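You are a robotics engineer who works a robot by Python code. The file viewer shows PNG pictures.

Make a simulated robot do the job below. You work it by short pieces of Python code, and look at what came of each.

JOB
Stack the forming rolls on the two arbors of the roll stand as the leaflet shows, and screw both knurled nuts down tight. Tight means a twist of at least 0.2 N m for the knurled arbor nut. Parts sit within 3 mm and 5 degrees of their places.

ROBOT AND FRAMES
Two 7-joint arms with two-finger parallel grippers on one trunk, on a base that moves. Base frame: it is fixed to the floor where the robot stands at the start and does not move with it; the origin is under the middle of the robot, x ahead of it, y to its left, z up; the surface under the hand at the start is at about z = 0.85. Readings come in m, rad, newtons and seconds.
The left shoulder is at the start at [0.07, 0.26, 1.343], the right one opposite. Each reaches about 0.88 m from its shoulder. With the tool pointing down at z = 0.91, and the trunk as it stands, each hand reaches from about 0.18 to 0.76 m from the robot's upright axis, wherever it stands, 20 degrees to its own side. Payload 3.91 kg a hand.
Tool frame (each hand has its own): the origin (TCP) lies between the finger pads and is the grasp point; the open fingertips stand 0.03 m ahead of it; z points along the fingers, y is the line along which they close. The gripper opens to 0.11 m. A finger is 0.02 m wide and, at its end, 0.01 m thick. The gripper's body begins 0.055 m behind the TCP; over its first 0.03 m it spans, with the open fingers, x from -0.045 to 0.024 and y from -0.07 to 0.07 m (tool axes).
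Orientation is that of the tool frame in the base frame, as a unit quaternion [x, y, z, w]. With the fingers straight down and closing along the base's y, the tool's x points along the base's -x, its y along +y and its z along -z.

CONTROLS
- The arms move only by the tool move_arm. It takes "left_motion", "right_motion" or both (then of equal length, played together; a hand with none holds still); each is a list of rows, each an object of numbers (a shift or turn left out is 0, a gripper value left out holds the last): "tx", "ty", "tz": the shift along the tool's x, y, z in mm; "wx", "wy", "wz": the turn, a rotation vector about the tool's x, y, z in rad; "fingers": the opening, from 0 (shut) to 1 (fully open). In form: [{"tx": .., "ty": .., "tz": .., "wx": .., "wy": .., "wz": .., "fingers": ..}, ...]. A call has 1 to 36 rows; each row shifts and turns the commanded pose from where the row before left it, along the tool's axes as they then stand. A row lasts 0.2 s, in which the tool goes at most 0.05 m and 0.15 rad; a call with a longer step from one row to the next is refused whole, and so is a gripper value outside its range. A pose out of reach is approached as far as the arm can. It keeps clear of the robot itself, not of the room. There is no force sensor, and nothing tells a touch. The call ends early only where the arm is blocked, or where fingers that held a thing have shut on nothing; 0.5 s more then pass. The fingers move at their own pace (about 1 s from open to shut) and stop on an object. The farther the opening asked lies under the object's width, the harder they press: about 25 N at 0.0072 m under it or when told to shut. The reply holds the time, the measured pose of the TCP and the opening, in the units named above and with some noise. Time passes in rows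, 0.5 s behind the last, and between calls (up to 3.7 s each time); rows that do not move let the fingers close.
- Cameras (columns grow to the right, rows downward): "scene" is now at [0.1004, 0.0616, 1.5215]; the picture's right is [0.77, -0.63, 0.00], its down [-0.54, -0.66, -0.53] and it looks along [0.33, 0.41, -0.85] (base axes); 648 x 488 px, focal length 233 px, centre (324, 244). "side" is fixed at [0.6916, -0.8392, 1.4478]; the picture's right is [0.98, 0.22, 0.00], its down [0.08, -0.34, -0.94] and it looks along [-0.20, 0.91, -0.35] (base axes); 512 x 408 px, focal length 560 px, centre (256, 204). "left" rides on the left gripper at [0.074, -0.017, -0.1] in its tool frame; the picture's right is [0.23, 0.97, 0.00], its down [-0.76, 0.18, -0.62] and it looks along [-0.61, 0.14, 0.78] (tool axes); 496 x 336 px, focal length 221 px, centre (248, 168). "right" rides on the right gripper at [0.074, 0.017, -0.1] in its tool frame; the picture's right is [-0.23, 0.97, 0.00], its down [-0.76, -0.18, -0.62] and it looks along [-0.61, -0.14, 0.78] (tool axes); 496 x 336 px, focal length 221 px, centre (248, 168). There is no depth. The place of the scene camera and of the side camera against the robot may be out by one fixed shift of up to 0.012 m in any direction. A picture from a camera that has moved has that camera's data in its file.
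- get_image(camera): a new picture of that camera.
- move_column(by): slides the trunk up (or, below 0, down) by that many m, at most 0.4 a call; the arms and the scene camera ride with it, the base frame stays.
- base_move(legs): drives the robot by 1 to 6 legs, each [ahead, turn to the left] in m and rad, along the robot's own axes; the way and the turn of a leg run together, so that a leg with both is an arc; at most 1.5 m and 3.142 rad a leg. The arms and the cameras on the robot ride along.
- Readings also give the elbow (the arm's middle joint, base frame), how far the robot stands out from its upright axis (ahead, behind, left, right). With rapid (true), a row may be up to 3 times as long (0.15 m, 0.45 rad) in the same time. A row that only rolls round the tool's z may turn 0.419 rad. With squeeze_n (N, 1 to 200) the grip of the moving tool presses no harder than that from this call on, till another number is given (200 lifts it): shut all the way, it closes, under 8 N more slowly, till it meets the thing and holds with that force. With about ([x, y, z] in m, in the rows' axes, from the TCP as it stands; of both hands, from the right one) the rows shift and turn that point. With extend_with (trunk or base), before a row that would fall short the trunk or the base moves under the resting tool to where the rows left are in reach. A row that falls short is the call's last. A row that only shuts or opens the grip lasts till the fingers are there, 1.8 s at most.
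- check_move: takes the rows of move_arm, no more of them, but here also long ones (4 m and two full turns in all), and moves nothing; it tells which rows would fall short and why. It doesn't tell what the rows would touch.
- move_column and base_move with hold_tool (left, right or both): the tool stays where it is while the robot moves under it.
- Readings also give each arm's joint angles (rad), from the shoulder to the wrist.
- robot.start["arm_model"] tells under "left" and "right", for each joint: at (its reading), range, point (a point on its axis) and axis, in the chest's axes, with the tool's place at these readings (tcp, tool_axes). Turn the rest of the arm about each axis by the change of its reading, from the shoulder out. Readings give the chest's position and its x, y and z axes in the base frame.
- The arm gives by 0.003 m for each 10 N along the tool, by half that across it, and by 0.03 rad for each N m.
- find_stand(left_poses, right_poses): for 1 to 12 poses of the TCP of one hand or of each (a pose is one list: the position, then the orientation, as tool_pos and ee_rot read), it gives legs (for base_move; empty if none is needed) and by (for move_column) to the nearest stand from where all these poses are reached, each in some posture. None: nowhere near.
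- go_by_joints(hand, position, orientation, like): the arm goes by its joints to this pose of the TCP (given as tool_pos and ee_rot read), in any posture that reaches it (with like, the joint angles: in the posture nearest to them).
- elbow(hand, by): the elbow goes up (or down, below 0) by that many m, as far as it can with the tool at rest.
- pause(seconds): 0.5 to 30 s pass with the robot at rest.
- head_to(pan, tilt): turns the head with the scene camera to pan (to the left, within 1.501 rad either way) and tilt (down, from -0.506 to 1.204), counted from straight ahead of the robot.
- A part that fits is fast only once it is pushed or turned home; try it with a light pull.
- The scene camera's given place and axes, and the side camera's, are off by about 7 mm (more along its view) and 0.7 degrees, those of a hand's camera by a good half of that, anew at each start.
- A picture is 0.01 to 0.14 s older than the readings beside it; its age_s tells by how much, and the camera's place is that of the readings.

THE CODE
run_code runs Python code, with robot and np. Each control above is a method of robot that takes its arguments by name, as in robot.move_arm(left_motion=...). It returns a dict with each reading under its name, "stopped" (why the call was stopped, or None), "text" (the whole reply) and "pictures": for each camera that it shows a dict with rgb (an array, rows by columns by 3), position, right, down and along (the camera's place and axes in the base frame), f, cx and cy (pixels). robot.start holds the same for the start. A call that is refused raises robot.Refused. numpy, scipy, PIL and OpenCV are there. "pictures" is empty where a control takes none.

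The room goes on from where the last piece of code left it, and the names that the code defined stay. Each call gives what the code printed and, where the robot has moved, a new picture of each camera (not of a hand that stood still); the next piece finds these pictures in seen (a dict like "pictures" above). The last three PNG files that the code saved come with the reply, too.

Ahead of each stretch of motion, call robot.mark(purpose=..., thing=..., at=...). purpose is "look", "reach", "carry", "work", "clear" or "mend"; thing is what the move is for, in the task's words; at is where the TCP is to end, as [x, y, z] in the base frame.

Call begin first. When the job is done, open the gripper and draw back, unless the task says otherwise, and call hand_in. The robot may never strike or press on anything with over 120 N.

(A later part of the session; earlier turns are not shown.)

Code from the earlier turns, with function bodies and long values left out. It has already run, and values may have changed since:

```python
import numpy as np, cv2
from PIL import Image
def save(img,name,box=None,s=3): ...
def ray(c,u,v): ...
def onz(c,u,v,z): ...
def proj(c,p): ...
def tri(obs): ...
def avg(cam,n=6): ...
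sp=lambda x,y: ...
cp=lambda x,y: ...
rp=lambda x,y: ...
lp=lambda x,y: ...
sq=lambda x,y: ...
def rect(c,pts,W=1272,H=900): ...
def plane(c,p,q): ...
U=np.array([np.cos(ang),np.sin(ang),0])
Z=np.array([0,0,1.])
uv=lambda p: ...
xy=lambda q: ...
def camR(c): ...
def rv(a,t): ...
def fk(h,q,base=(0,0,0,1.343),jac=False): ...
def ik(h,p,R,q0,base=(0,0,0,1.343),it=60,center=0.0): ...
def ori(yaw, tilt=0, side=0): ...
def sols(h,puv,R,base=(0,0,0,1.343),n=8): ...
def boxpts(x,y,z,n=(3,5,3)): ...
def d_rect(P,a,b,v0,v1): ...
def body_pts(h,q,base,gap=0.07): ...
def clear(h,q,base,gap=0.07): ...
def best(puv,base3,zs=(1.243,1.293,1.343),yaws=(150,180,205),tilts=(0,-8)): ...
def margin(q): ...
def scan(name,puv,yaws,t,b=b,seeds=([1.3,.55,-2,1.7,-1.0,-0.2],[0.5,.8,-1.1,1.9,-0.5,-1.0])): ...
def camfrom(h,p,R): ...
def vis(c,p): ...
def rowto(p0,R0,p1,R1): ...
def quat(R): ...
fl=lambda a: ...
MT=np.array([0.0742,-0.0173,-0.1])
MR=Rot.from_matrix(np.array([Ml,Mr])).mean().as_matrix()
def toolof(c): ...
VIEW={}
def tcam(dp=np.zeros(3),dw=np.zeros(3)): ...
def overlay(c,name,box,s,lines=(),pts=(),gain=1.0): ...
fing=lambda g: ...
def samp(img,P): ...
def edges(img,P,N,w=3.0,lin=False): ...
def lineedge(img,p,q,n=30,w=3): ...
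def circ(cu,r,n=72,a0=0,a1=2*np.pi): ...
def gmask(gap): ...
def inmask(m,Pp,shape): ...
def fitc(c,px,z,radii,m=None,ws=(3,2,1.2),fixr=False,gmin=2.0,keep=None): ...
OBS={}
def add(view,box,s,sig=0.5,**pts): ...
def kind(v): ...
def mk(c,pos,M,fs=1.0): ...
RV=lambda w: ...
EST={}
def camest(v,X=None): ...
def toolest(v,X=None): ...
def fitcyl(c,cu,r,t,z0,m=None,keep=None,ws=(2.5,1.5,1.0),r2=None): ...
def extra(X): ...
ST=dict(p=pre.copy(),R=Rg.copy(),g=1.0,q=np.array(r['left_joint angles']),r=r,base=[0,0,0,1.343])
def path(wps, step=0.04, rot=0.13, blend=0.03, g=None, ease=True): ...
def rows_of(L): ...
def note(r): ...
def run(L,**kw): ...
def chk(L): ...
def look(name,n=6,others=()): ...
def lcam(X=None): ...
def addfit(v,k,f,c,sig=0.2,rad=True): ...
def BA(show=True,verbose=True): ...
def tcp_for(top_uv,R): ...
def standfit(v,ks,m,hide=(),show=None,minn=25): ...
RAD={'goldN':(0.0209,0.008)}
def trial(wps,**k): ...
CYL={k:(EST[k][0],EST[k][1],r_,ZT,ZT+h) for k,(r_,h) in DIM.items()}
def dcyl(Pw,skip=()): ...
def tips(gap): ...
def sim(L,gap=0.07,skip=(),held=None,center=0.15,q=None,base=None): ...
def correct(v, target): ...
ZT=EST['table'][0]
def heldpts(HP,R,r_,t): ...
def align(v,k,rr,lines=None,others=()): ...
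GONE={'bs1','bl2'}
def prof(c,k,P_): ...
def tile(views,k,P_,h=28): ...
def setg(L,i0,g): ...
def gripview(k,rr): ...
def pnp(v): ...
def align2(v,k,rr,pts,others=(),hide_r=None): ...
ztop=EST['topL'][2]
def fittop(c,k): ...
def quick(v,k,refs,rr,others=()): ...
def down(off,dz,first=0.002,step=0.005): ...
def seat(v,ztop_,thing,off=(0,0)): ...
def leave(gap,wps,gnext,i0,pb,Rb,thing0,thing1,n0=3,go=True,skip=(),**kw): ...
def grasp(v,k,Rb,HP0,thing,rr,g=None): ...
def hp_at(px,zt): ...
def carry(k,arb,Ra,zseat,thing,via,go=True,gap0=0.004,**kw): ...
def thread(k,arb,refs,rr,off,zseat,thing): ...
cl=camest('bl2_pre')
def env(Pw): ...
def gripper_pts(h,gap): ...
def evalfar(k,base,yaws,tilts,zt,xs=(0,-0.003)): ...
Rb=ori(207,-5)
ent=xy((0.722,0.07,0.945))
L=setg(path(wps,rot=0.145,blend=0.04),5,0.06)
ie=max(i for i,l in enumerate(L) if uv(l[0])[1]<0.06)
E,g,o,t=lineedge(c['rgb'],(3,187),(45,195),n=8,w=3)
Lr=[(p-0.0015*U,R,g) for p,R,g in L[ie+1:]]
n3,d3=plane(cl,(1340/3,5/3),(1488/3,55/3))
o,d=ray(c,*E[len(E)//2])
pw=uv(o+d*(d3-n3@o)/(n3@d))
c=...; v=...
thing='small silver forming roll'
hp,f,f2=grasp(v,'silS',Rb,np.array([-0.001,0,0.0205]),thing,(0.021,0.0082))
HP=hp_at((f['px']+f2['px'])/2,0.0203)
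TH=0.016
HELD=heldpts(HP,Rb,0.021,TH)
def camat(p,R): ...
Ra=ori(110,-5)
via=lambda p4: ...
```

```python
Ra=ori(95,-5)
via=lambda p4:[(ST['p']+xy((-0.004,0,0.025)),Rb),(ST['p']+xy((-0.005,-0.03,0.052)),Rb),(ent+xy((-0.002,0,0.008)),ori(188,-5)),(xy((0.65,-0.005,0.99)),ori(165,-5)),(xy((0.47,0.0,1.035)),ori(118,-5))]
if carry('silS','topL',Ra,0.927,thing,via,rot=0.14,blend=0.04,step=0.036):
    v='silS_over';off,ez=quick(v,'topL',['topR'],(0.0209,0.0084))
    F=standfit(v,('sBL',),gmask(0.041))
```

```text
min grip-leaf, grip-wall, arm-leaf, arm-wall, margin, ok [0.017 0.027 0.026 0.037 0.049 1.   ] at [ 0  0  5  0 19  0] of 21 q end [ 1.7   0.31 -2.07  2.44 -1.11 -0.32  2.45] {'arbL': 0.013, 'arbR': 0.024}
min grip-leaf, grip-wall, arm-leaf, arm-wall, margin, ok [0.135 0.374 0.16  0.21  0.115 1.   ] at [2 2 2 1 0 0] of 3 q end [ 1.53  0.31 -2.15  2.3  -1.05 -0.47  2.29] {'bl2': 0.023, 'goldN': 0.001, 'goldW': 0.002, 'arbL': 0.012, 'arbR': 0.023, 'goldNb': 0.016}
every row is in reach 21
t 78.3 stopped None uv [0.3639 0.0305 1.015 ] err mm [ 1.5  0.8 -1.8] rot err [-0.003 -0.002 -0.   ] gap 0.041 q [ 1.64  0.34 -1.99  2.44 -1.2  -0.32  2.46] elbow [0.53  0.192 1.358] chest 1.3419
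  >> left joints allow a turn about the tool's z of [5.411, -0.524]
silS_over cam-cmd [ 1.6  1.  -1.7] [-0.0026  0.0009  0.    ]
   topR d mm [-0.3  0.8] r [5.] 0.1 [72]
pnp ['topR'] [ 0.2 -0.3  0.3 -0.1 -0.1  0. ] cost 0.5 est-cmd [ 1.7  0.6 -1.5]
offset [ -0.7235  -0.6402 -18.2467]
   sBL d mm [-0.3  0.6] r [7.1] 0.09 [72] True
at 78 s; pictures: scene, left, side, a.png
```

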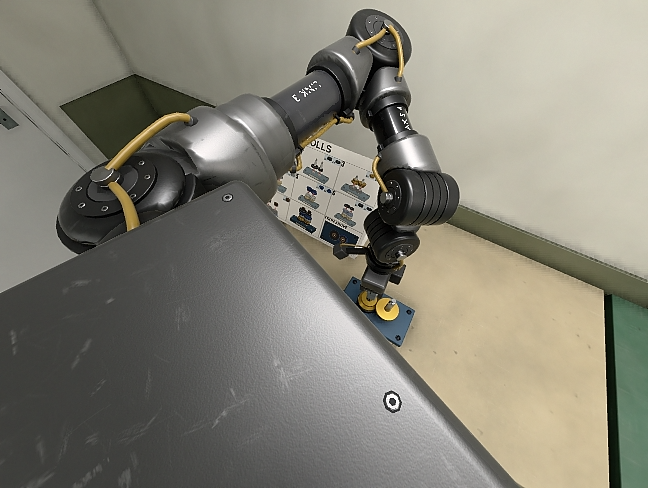

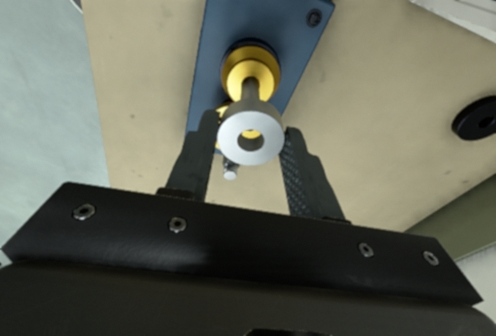

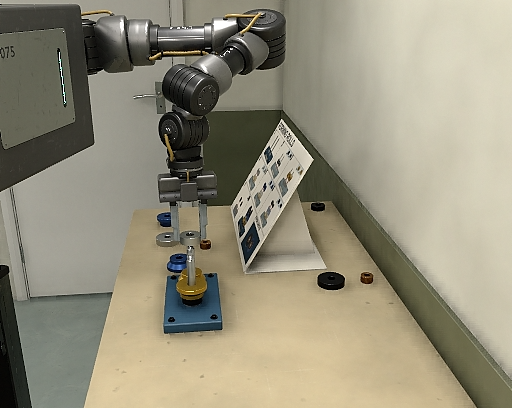

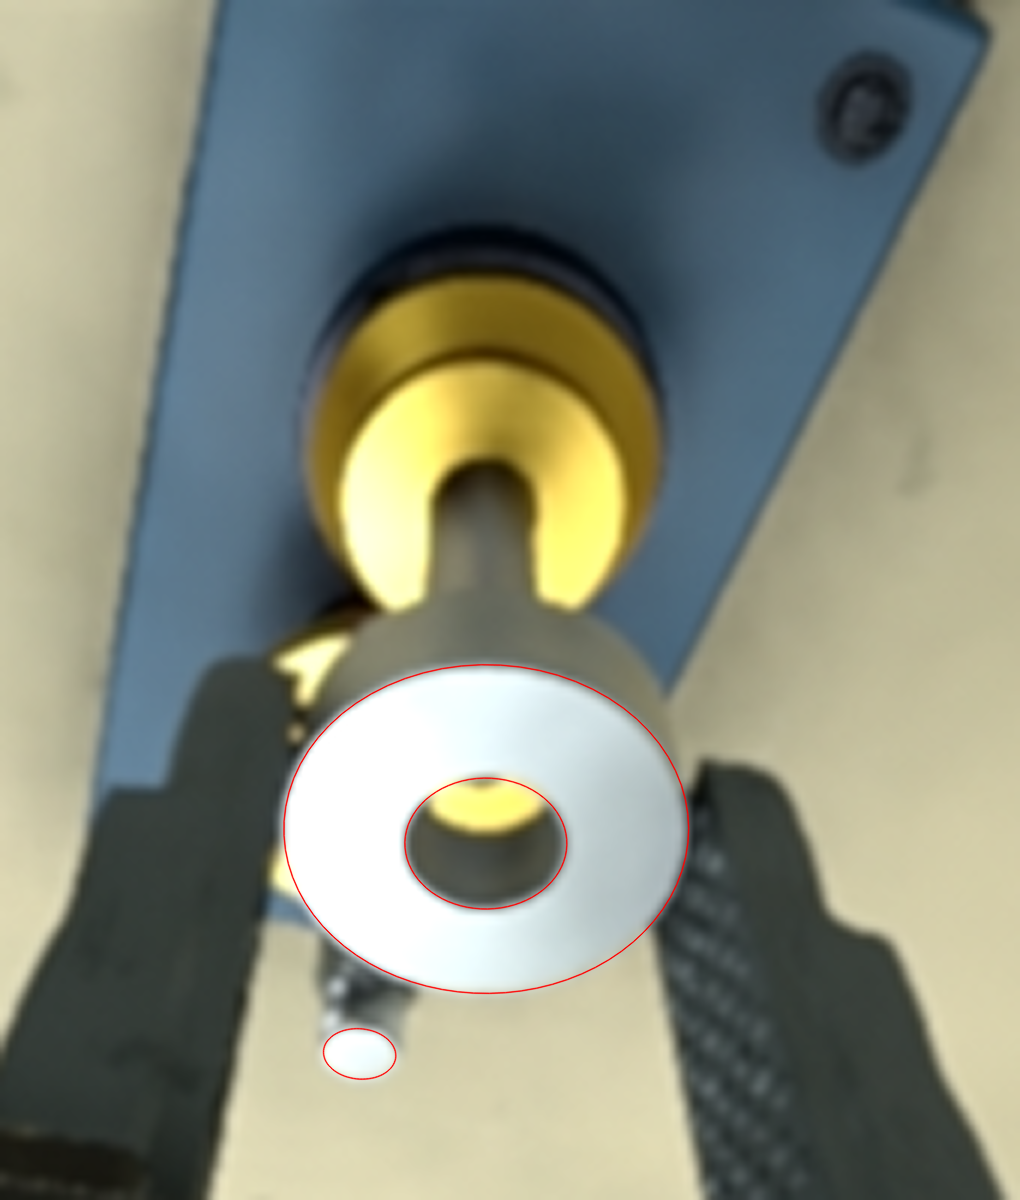

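```python
def quick(v,k,refs,rr,others=()):
    c=look(v,others=others);Ls=[];m=gmask(ST['r']['left_finger_gap']);p,R=toolest(v)
    hull=cv2.convexHull(proj(lcam(),HELD[:,:3]).round().astype(np.int32));m2=m.copy();cv2.fillConvexPoly(m2,hull,0);m2=cv2.erode(m2,np.ones((3,3),np.uint8))
    ks=[o for o in refs if inmask(m2,proj(c,circ(EST[o],0.005,12)),(336,496)).mean()>0.7]
    if EST[k][2]-(p+R@HP)[2]>-0.003: ks.append(k)
    for o in ks:
        f=fittop(c,o)
        if f['rms']<0.3 and abs(f['r'][0]-0.0052)<0.0005: addfit(v,o,f,c,0.3,rad=False);Ls+=f['lines']
    F=standfit(v,('sFL','sBL','sFR','sBR'),m2,minn=50)
    for o in F: OBS[(v,o)]=(OBS[(v,o)][0],0.5);Ls+=F[o]['lines']
    pnp(v);c=camest(v);p,R=toolest(v);off=EST[k]-uv(p+R@HP);print('offset',off*1000)
    overlay(c,'a.png',(150,0,360,210),5,Ls+[proj(c,circ(uv(p+R@HP),r_,73,0,6.37)) for r_ in rr],gain=1.1)
    return off,p[2]-ST['p'][2]
def thread(k,arb,refs,rr,off,zseat,thing):
    down(off,-off[2]-TH+0.0095)
    off,ez0=quick(k+'_on',arb,refs,rr)
    if not(np.hypot(*off[:2])<0.0016 and abs(ez0)<0.003): print('STOP 1');return
    down(off*0.9,0.0135,first=0.001,step=0.0045)
    off,ez=quick(k+'_on2',arb,refs,rr);fs=[]
    for s in ('_on','_on2'):
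        c=camest(k+s);p,R=toolest(k+s);fs.append(fitc(c,proj(lcam(),HP),(p+R@HP)[2],rr[:1],gmask(ST['r']['left_finger_gap']),fixr=True,keep=lambda Pp,i:Pp[:,1]>140)['px'])
    print('slip px',fs[1]-fs[0])
    if not(np.hypot(*off[:2])<0.0013 and ez-ez0<0.002 and np.linalg.norm(fs[1]-fs[0])<1.2): print('STOP 2');return
    seat(k+'_on2',zseat-0.0005,thing,off*0.5)
    v=k+'_seat';c=look(v,others=('side','right'));p,R=toolest(v);print('top at',uv(p+R@HP),'expected',zseat)
    overlay(c,'a.png',(170,0,340,200),5,[proj(c,circ(uv(p+R@HP),r_,73,0,6.37)) for r_ in rr],gain=1.1)
    Image.fromarray(np.hstack([overlay(VIEW[v+'_side'],None,(150,230,240,330),7),overlay(VIEW[v+'_right'],None,(125,0,235,100),7)])).save('b.png')
thread('silS','topL',['topR'],(0.0209,0.0084),off,0.927,thing)
```

```text
t 79.2 stopped None uv [0.3632 0.0295 1.0049] err mm [ 1.6  0.4 -0.1] rot err [-0.005  0.002 -0.   ] gap 0.041 q [ 1.61  0.33 -2.    2.42 -1.2  -0.35  2.44] elbow [0.532 0.196 1.347] chest 1.3427
  >> left joints allow a turn about the tool's z of [5.411, -0.524]
silS_on cam-cmd [ 2.2  1.3 -0.3] [-0.0029  0.0017 -0.0003]
   topR d mm [0.5 0.2] r [4.9] 0.12 [72]
   sBL d mm [0.5 0.7] r [7.1] 0.1 [72] True
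pnp ['topR', 'sBL'] [-0.4 -1.  -0.  -0.2  0.  -0.1] cost 1.1 est-cmd [ 1.5  0.4 -0.3]
offset [ 0.1831  0.1566 -7.6414]
t 80.2 stopped None uv [0.3633 0.0277 0.991 ] err mm [ 1.5 -1.4 -0.5] rot err [-0.005  0.002 -0.   ] gap 0.041 q [ 1.58  0.34 -2.01  2.4  -1.2  -0.38  2.41] elbow [0.532 0.195 1.331] chest 1.3427
  >> left joints allow a turn about the tool's z of [5.411, -0.524]
silS_on2 cam-cmd [2.7 0.3 0.6] [-0.0035  0.002   0.0006]
   topR d mm [ 0.6 -1. ] r [5.] 0.13 [71]
   topL d mm [ 0.6 -1. ] r [5.1] 0.1 [68]
   sBL d mm [ 0.5 -0.5] r [7.2] 0.1 [72] True
pnp ['topR', 'topL', 'sBL'] [-0.8 -0.7 -1.  -0.  -0.  -0.1] cost 3.2 est-cmd [ 1.7 -0.1 -0.4]
offset [-0.2257  0.5637  5.9702]
slip px [0.1473 0.2972]
t 81.7 stopped None uv [0.3629 0.0295 0.9482] err mm [1.2 0.  1.1] rot err [-0.003 -0.002 -0.   ] gap 0.041 q [ 1.47  0.35 -2.05  2.3  -1.16 -0.47  2.3 ] elbow [0.525 0.204 1.291] chest 1.3425
  >> left joints allow a turn about the tool's z of [5.236, -0.698]
silS_seat cam-cmd [2.9 0.3 2.8] [-0.002  -0.0015 -0.003 ]
top at [0.3641 0.0272 0.9289] expected 0.927
at 82 s; pictures: scene, left, side, a.png, b.png
```

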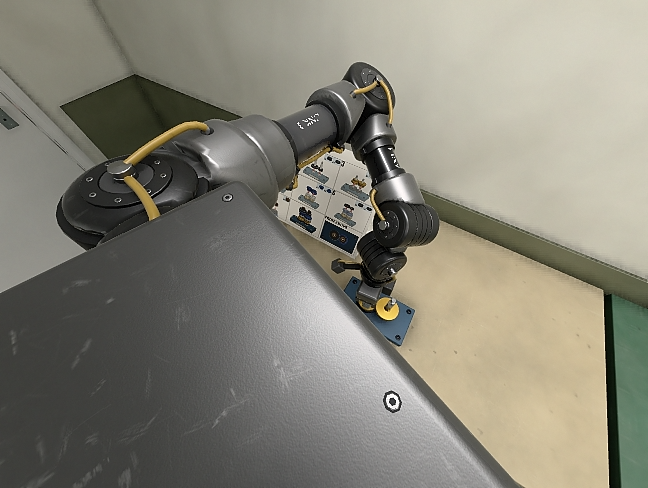

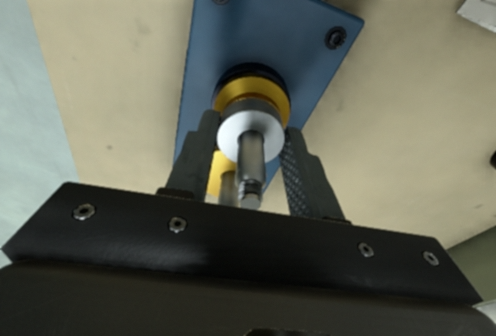

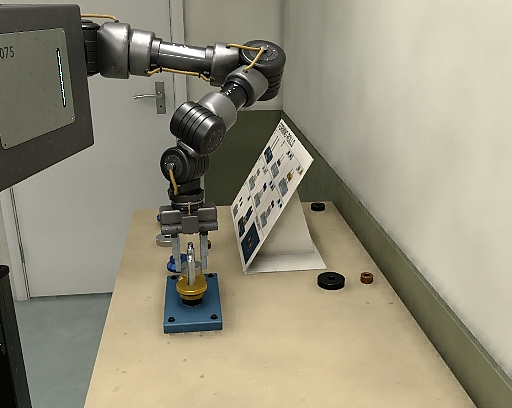

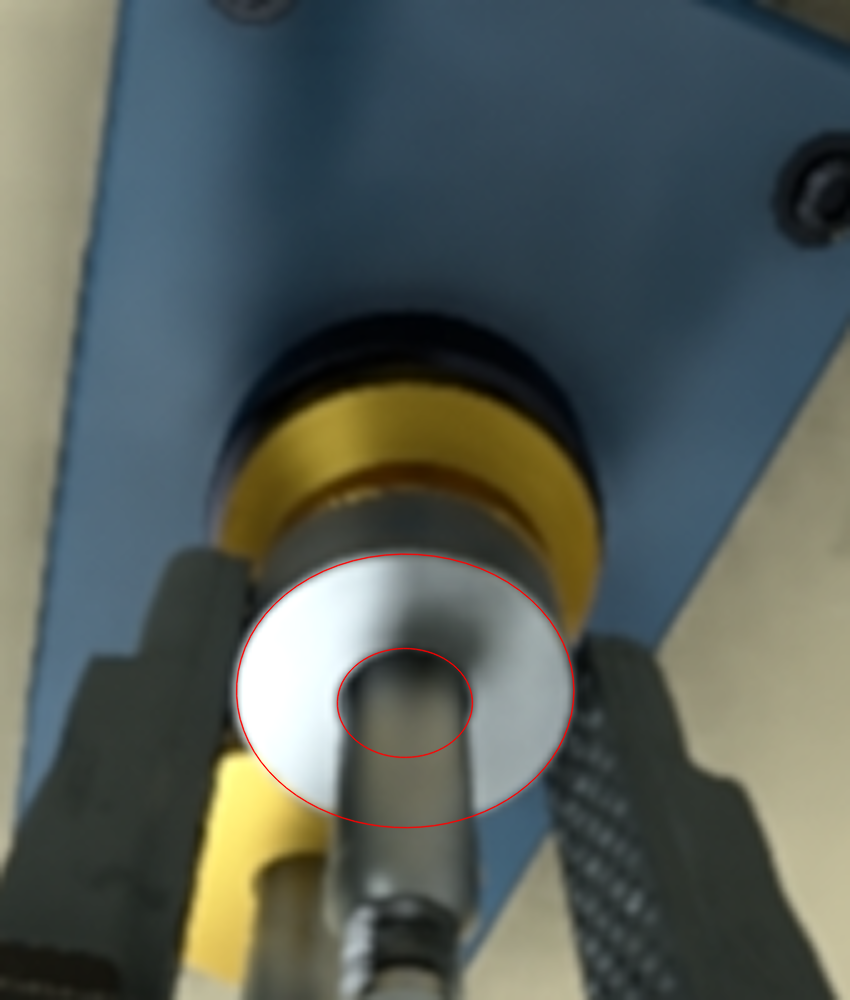

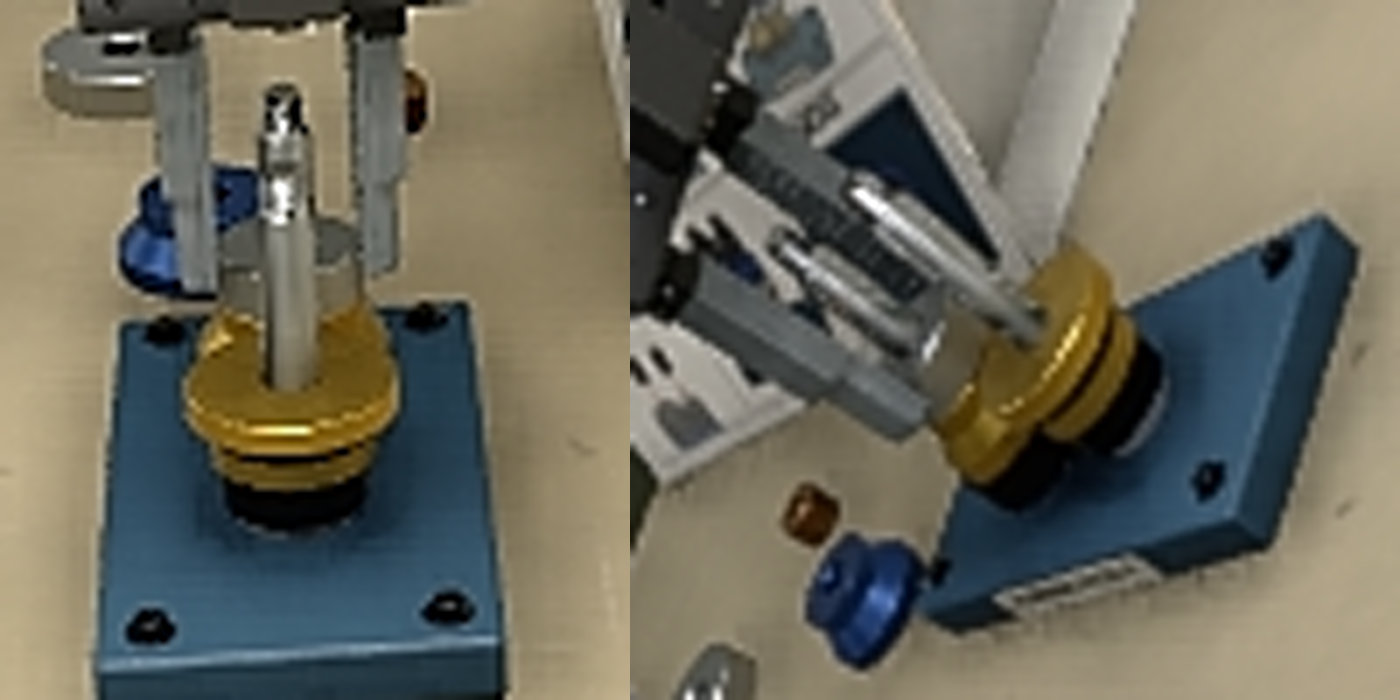

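```python
CYL['silS']=(*EST['topL'][:2],.021,0.911,0.928)
Rb=ori(140,20);HP0=np.array([0.0005,0,0.0198]);pb=xy(EST['silL'])-Rb@HP0;print('corner',(pb+Rb@[-0.01,0,0.03])[2]-EST['table'][0])
wps=[(ST['p']+xy((0.003,0,0.075)),ori(95,0)),(xy((0.385,0.14,1.0)),ori(115,14)),(pb+xy((0.005,-0.01,0.065)),Rb),(pb+0.028*Z,Rb)]
thing='large silver forming roll'
if leave(0.058,wps,0.078,4,pb,Rb,'small silver forming roll',thing,go=False,rot=0.14,blend=0.03): pass
```

```text
corner 0.0024992766239898545
min grip-leaf, grip-wall, arm-leaf, arm-wall, margin, ok [0.105 0.35  0.146 0.211 0.045 1.   ] at [5 6 0 1 9 0] of 14 q end [ 1.36  0.97 -2.4   2.26 -1.05 -0.43  2.41] {'silL': 0.009, 'silS': 0.006, 'goldN': 0.009, 'goldW': 0.021, 'arbL': 0.019, 'goldNb': 0.021}
every row is in reach 12
at 82 s; pictures: scene, side
```

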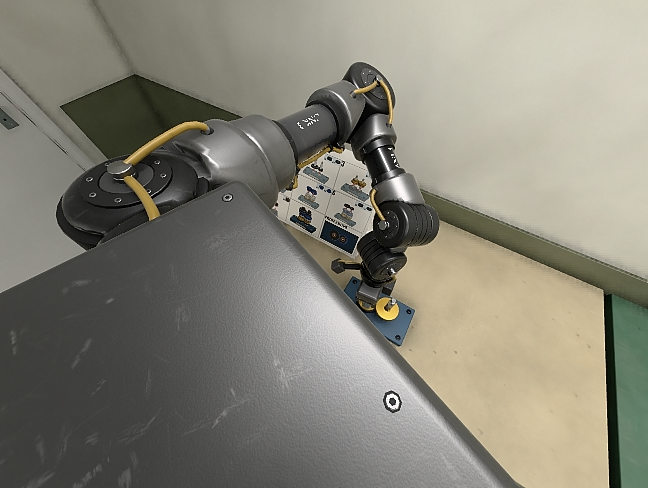

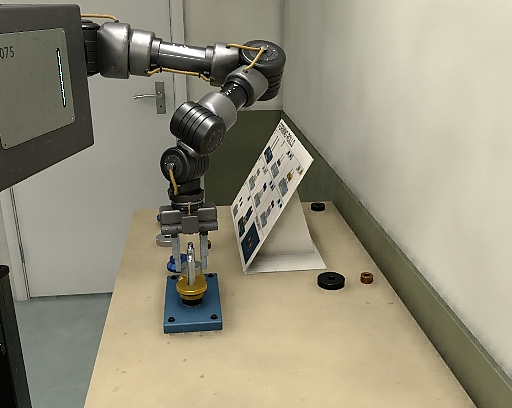

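```python
Rb=ori(148,25);HP0=np.array([0.001,0,0.0208]);pb=xy(EST['silL'])-Rb@HP0;print('corner',(pb+Rb@[-0.01,0,0.03])[2]-EST['table'][0])
wps=[(ST['p']+xy((0.003,0,0.078)),ori(95,0)),(xy((0.39,0.14,0.995)),ori(118,18)),(pb+xy((0.012,-0.015,0.058)),Rb),(pb+0.028*Z,Rb)]
if leave(0.058,wps,0.078,4,pb,Rb,'small silver forming roll',thing,rot=0.14,blend=0.03):
    v='silL_pre';c=look(v);RAD.update(blueW=(0.0285,0.0082),blueN=(0.0222,0.0082))
    F=standfit(v,('silL','nut1','blueW','blueN'),gmask(0.078));pnp(v)
    overlay(c,'a.png',(0,0,496,250),3,sum([f['lines'] for f in F.values()],[]));
```

```text
corner 0.0026885203410407232
min grip-leaf, grip-wall, arm-leaf, arm-wall, margin, ok [0.1   0.341 0.13  0.211 0.11  1.   ] at [ 6  7 14  7  3  0] of 15 q end [ 1.37  0.96 -2.38  2.19 -1.07 -0.28  2.5 ] {'silL': 0.009, 'silS': 0.006, 'goldN': 0.009, 'goldW': 0.021, 'arbL': 0.019, 'goldNb': 0.021}
every row is in reach 13
t 83.6 stopped None uv [0.37   0.0425 1.0207] err mm [2.6 0.7 1.1] rot err [-0.002 -0.002  0.007] gap 0.0578 q [ 1.67  0.31 -1.99  2.41 -1.25 -0.19  2.49] elbow [0.528 0.191 1.365] chest 1.3424
  >> left joints allow a turn about the tool's z of [5.411, -0.524]
t 86.1 stopped None uv [0.3147 0.3181 0.9116] err mm [ 3.7  0.7 -0.4] rot err [-0.003  0.     0.   ] gap 0.0777 q [ 1.39  1.02 -2.28  2.27 -1.19 -0.25  2.54] elbow [0.45  0.448 1.284] chest 1.3443
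  >> left joints allow a turn about the tool's z of [5.411, -0.349]
silL_pre cam-cmd [3.8 0.3 0.3] [-0.0025  0.0018  0.0027]
   silL d mm [0.5 0.2] r [29.5  8. ] 0.09 [72, 72] True
   blueW d mm [1.2 2.5] r [28.1  7.8] 0.17 [72, 72] True
pnp ['silL', 'blueW'] [-0.5 -0.3 -2.2 -0.7 -0.3  1.2] cost 8.9 est-cmd [ 3.2  0.3 -1.9]
at 86 s; pictures: scene, left, side, a.png
```

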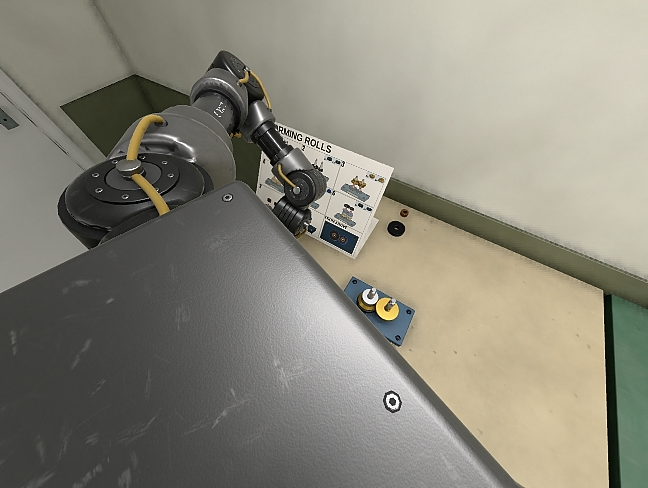

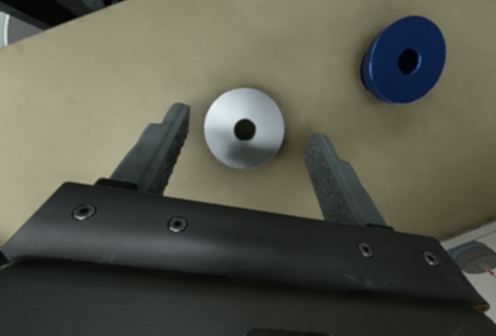

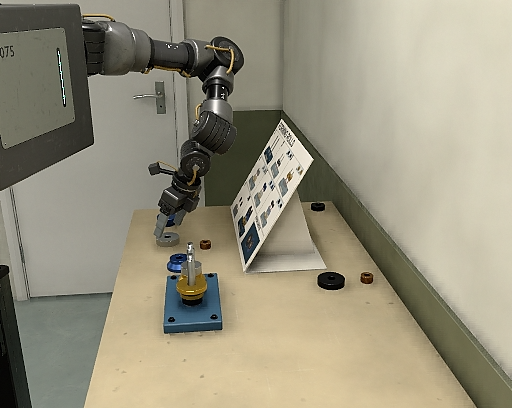

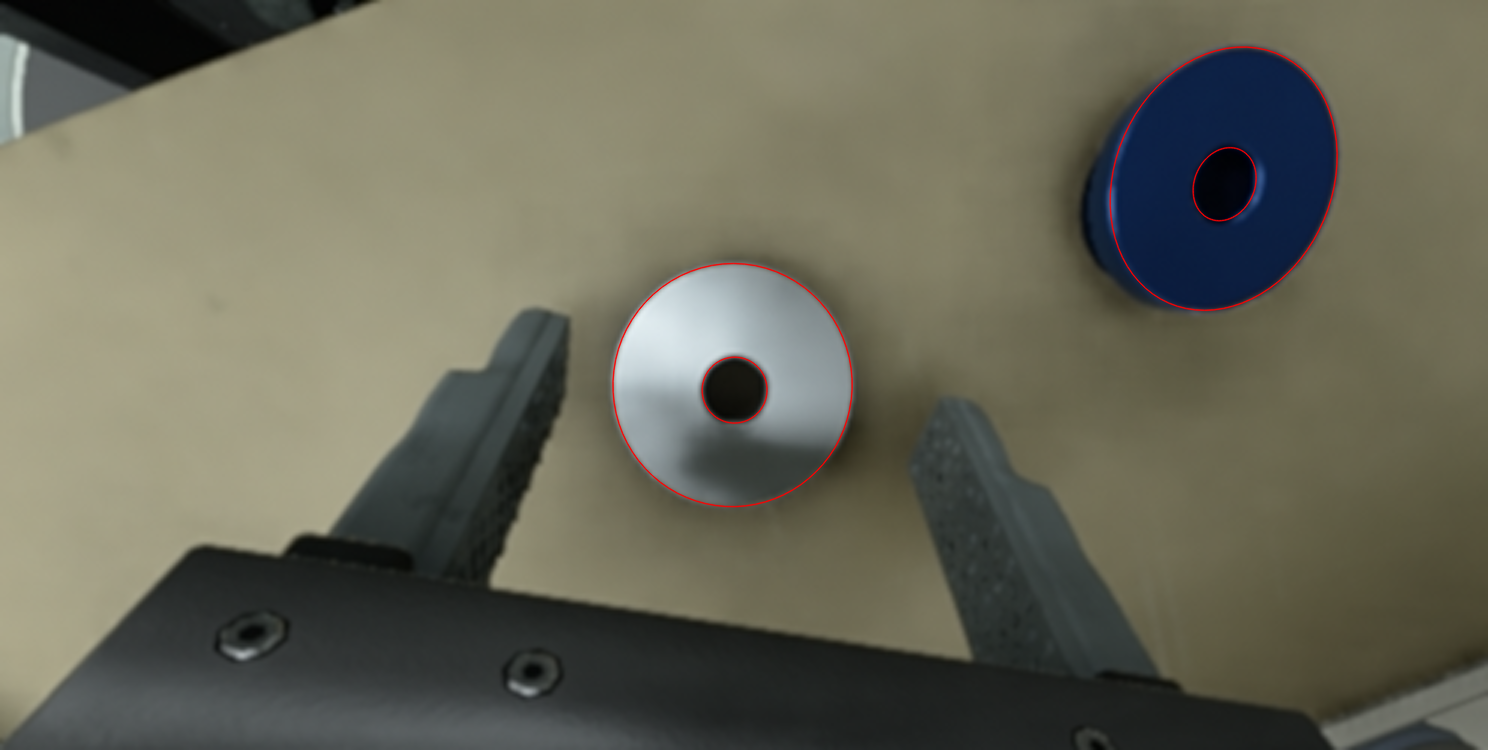

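```python
BA(['silL','blueW','blueN','topL','topR'],verbose=False)
sh=xy((0.002,0.0003,0));ST['p']=ST['p']+sh;VIEW[v]['cmd']=(ST['p'].copy(),ST['R'].copy());print(uv(toolest(v)[0]-ST['p'])*1000)
hp,f,f2=grasp(v,'silL',Rb,HP0+[0,0,0.0003],thing,(0.0296,0.0082))
```

```text
cost 99.29054721928478 730 301
cam_left [-4.3 -1.8  2.8 -5.9 -3.1 -1.6  0.4] +- [0.3 0.2 0.5 0.9 0.9 0.8 2.1]
gap [ 2.1 -0.2 -0.6] +- [0.4 0.4 0.1]
blueN [334.7 177.4 874.2] +- [0.3 0.4 0.6]
blueW [298.3 445.8 874.2] +- [0.4 0.8 0.6]
silL [303.  322.6 865.5] +- [0.3 0.4 0.6]
topL [363.7  27.3 977. ] +- [0.2 0.2 0.4]
topR [363.8 -24.8 977. ] +- [0.2 0.2 0.4]
table [849.8] +- [0.6]
[ 1.412   0.1361 -0.1685]
t 88.2 stopped None uv [0.3093 0.3179 0.884 ] err mm [-0.7  0.6 -0.3] rot err [-0.005  0.     0.002] gap 0.0589 q [ 1.26  1.01 -2.2   2.2  -1.18 -0.29  2.49] elbow [0.444 0.446 1.256] chest 1.3418
  >> left joints allow a turn about the tool's z of [5.411, -0.524]
silL_grip cam-cmd [-0.4  0.3  0.2] [-0.0023  0.001   0.0006]
[0.3016 0.3227 0.8655] was [0.303  0.3226 0.8655] [0.0293 0.008 ] [251.1959 139.0728] [52, 72] 0.19242836432864804
hole [251.1482 139.0586] [0.008] 0.2096803558943586
in tool [0.0005 0.     0.0209]
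at 88 s; pictures: scene, left, side, a.png
```

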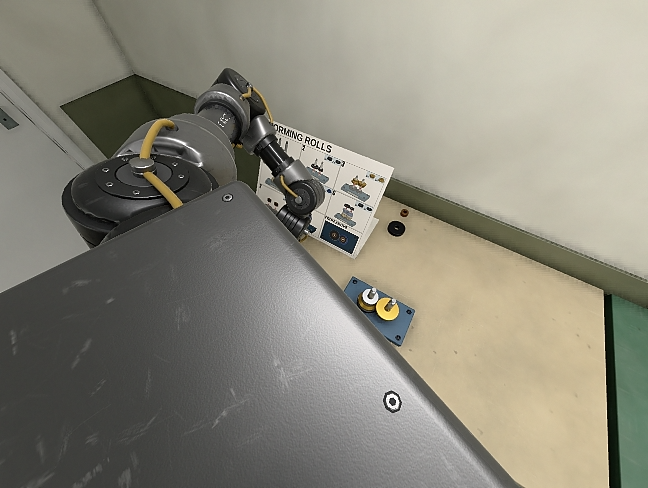

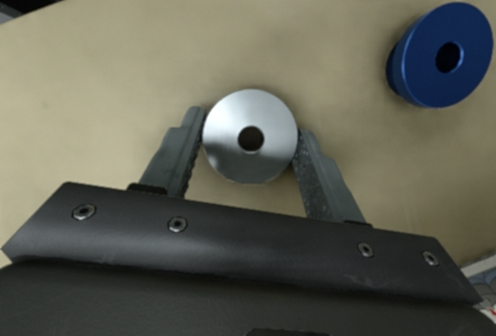

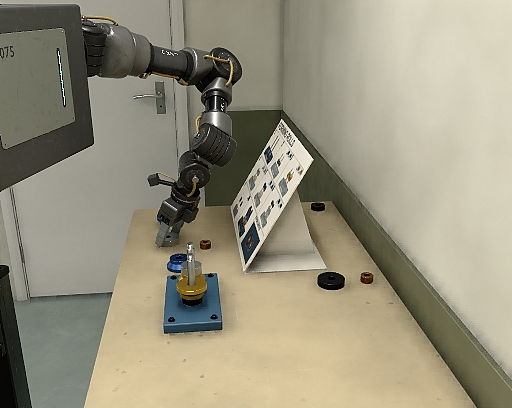

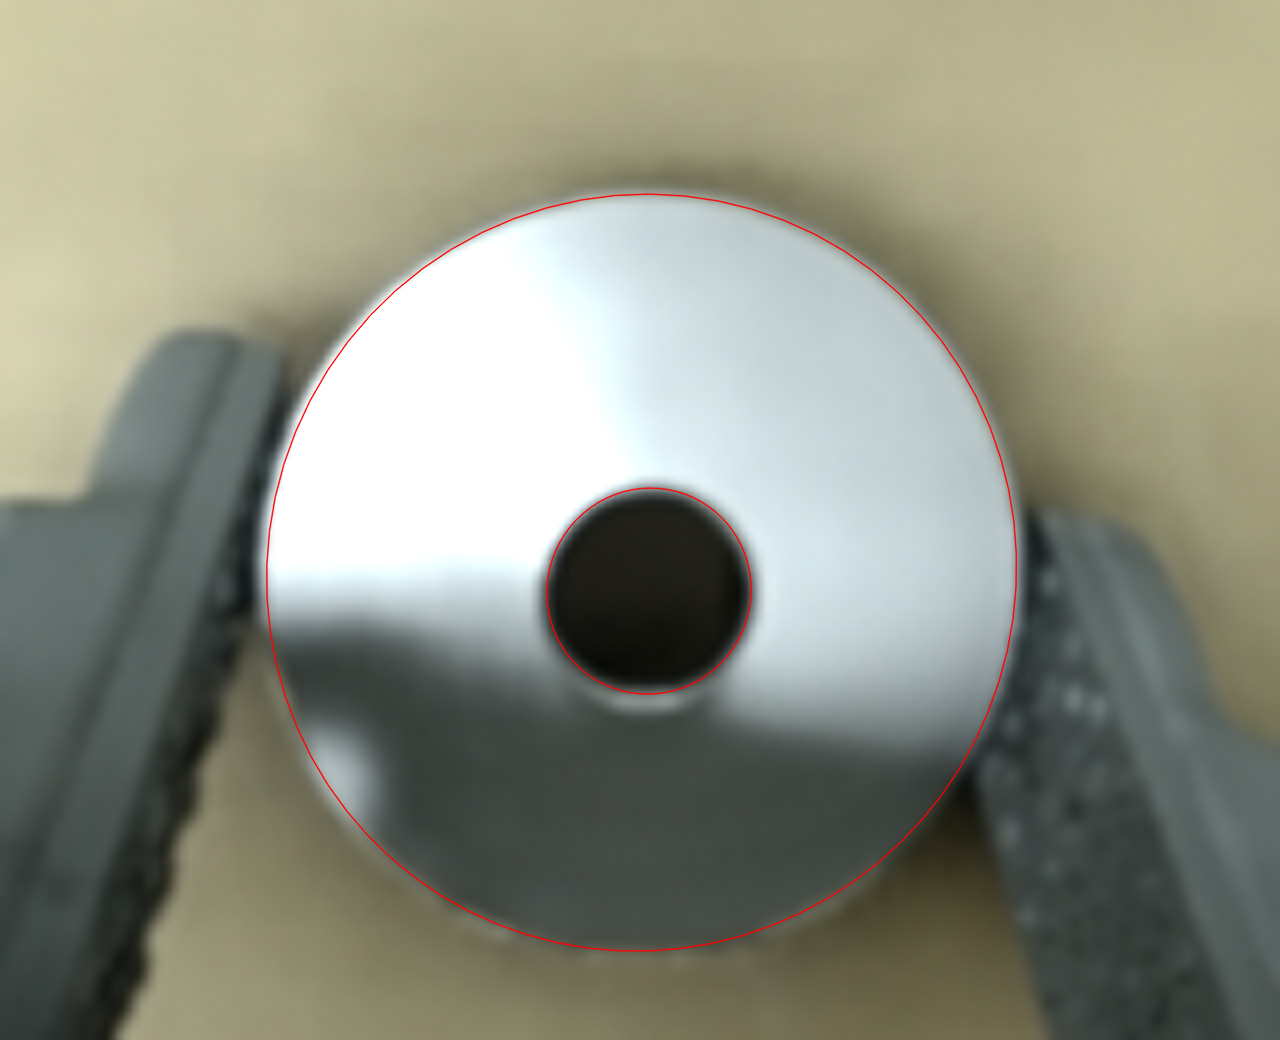

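```python
HP=hp_at(f['px'],0.0211);print(HP);TH=0.016;HELD=heldpts(HP,Rb,0.0296,TH);GONE.add('silL');ztop=EST['topR'][2]
for k in 'LR': CYL['arb'+k]=(*EST['top'+k][:2],0.008,ZT,ztop)
Ra=ori(120,25)
via=lambda p4:[(ST['p']+xy((0.008,-0.005,0.05)),Rb),(xy((0.385,0.15,1.035)),ori(132,25)),(p4+xy((0.003,0.04,0.022)),Ra)]
if carry('silL','topR',Ra,0.928,thing,via,gap0=0.005,rot=0.14,blend=0.04,step=0.036):
    v='silL_over';off,ez=quick(v,'topR',['topL'],(0.0294,0.0082))
```

```text
[0.0004 0.     0.0211]
min grip-leaf, grip-wall, arm-leaf, arm-wall, margin, ok [0.129 0.335 0.139 0.213 0.136 1.   ] at [0 7 0 7 3 0] of 14 q end [ 1.75 -0.04 -2.12  1.89 -1.17  0.41  2.7 ] {'arbL': 0.016, 'arbR': 0.021}
min grip-leaf, grip-wall, arm-leaf, arm-wall, margin, ok [0.162 0.352 0.211 0.249 0.312 1.   ] at [2 2 2 0 0 0] of 3 q end [ 1.6  -0.08 -2.21  1.76 -1.14  0.3   2.63] {'bl2': 0.024, 'silS': 0.002, 'goldN': 0.003, 'goldW': 0.001, 'arbL': 0.015, 'arbR': 0.021, 'goldNb': 0.017}
every row is in reach 14
t 91.5 stopped None uv [ 0.3643 -0.0315  1.0172] err mm [-3.1  1.3  0.5] rot err [-0.    -0.002  0.006] gap 0.0589 q [ 1.71 -0.03 -2.07  1.89 -1.23  0.38  2.69] elbow [0.493 0.065 1.381] chest 1.3427
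  >> left joints allow a turn about the tool's z of [5.76, -0.349]
silL_over cam-cmd [-2.2  2.1 -0.4] [ 0.     -0.0011  0.0086]
   topL d mm [-0.8  0.7] r [5.2] 0.1 [67]
   sFL d mm [-1.   0.5] r [6.8] 0.05 [72] True
   sBL d mm [-1.   0.5] r [6.6] 0.11 [72] True
   sBR d mm [-1.2  0.5] r [6.6] 0.08 [46] False
pnp ['topL', 'sFL', 'sBL'] [ 0.5 -0.9  0.5  0.1 -0.3 -0.3] cost 2.5 est-cmd [-1.9  1.1  0.1]
offset [  2.9269  -1.1069 -20.7616]
at 92 s; pictures: scene, left, side, a.png
```

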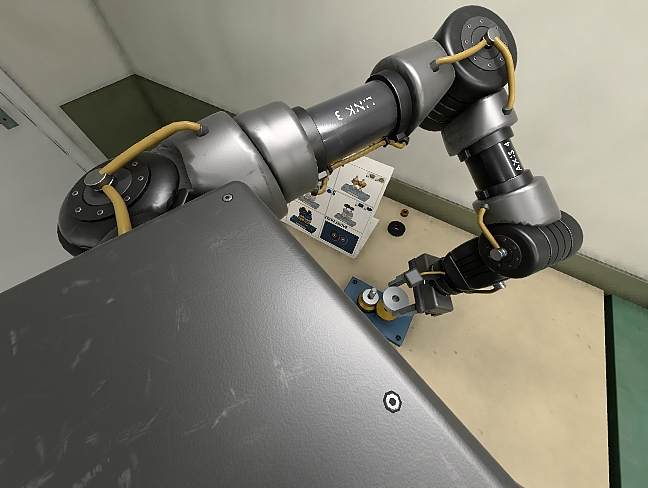

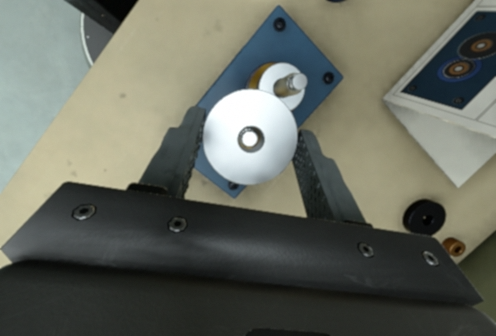

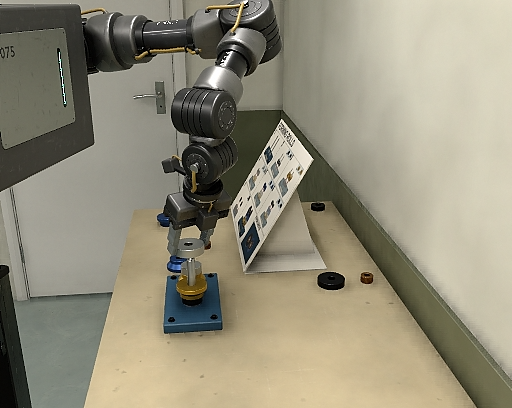

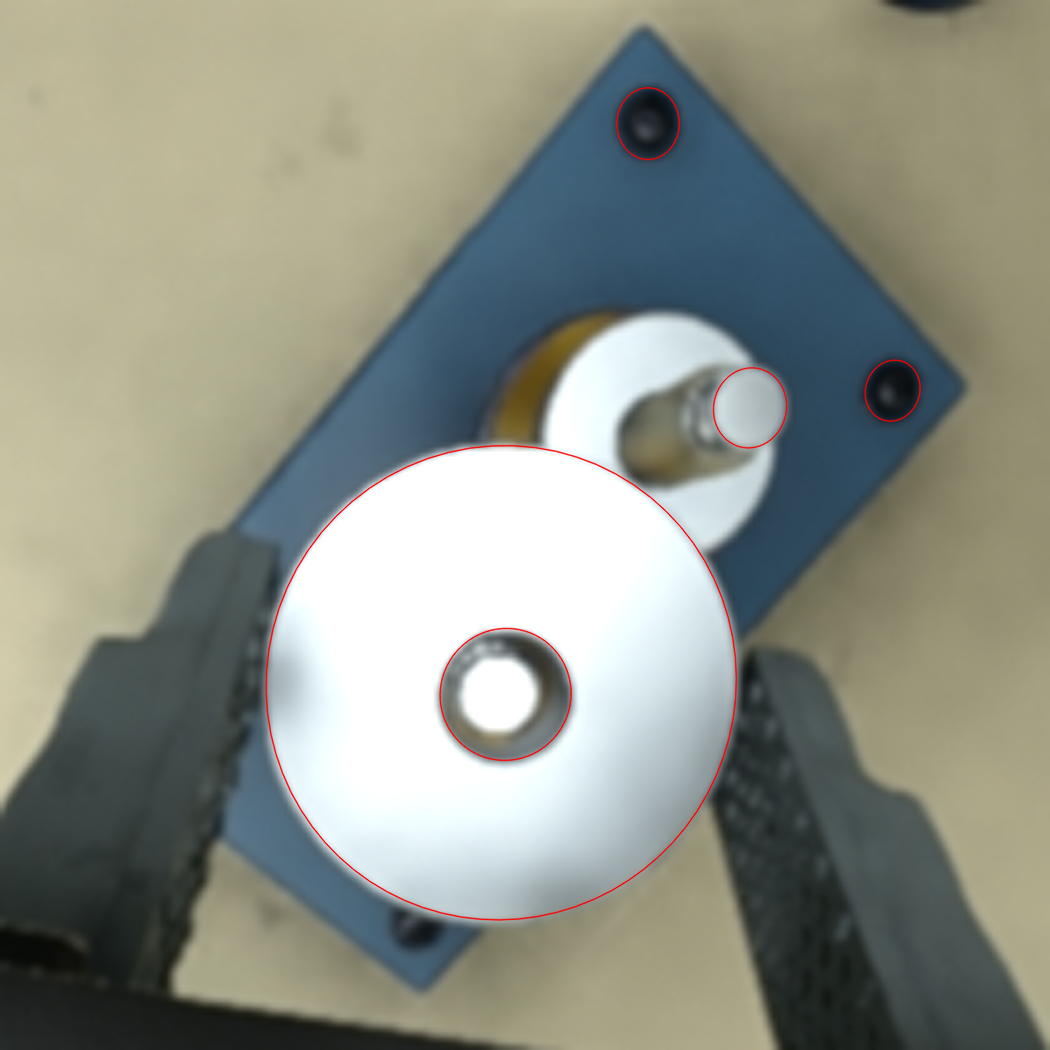

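```python
thread('silL','topR',['topL'],(0.0294,0.0082),off*[0.92,0.92,1],0.928,thing)
```

```text
t 92.9 stopped None uv [ 0.3685 -0.0321  1.0023] err mm [-1.5  1.8 -0.1] rot err [-0.    -0.     0.009] gap 0.0589 q [ 1.68 -0.03 -2.09  1.86 -1.23  0.36  2.67] elbow [0.496 0.064 1.369] chest 1.3425
  >> left joints allow a turn about the tool's z of [5.76, -0.349]
silL_on cam-cmd [-2.1  1.1  0.7] [-0.0021  0.0007  0.0086]
   topL d mm [-0.4  0.8] r [5.1] 0.11 [61]
   sFL d mm [-0.7  0.7] r [6.9] 0.03 [72] True
   sBL d mm [-0.4  0.8] r [6.6] 0.15 [72] True
   sBR d mm [-0.7  0.1] r [6.8] 0.08 [58] True
pnp ['topL', 'sFL', 'sBL', 'sBR'] [ 0.8  0.1 -0.7 -0.  -0.2 -0. ] cost 1.9 est-cmd [-1.3  0.9 -0.1]
offset [-0.3846  0.0791 -6.3839]
t 94.0 stopped None uv [ 0.3687 -0.033   0.9887] err mm [-1.   0.8 -0.2] rot err [-0.     0.004  0.007] gap 0.0589 q [ 1.66 -0.04 -2.11  1.83 -1.22  0.34  2.65] elbow [0.496 0.06  1.357] chest 1.3421
  >> left joints allow a turn about the tool's z of [5.76, -0.349]
silL_on2 cam-cmd [-1.7  1.1 -0.7] [0.0012 0.0044 0.0073]
   topL d mm [0.1 0.3] r [5.1] 0.11 [64]
   topR d mm [ 0.  -0.1] r [5.5] 0.14 [72]
   sFL d mm [-0.3  0.3] r [6.9] 0.09 [65] True
   sBL d mm [-0.2  0.2] r [6.8] 0.11 [72] True
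   sBR d mm [-0.  -0.2] r [6.8] 0.08 [72] True
pnp ['topL', 'topR', 'sFL', 'sBL', 'sBR'] [ 0.5 -0.  -0.2  0.  -0.2 -0.1] cost 1.2 est-cmd [-1.3  0.9 -0.8]
offset [-0.037   0.0168  7.8492]
slip px [-0.026  -0.0124]
t 95.4 stopped None uv [ 0.3689 -0.0323  0.9472] err mm [-0.8  1.5 -0.1] rot err [-0.004 -0.     0.006] gap 0.0589 q [ 1.57 -0.06 -2.16  1.75 -1.2   0.28  2.61] elbow [0.49  0.05  1.323] chest 1.3422
  >> left joints allow a turn about the tool's z of [5.76, -0.349]
silL_seat cam-cmd [-1.1  1.2  0. ] [-0.0025  0.0014  0.0065]
top at [ 0.3642 -0.0244  0.9283] expected 0.928
at 95 s; pictures: scene, left, side, a.png, b.png
```

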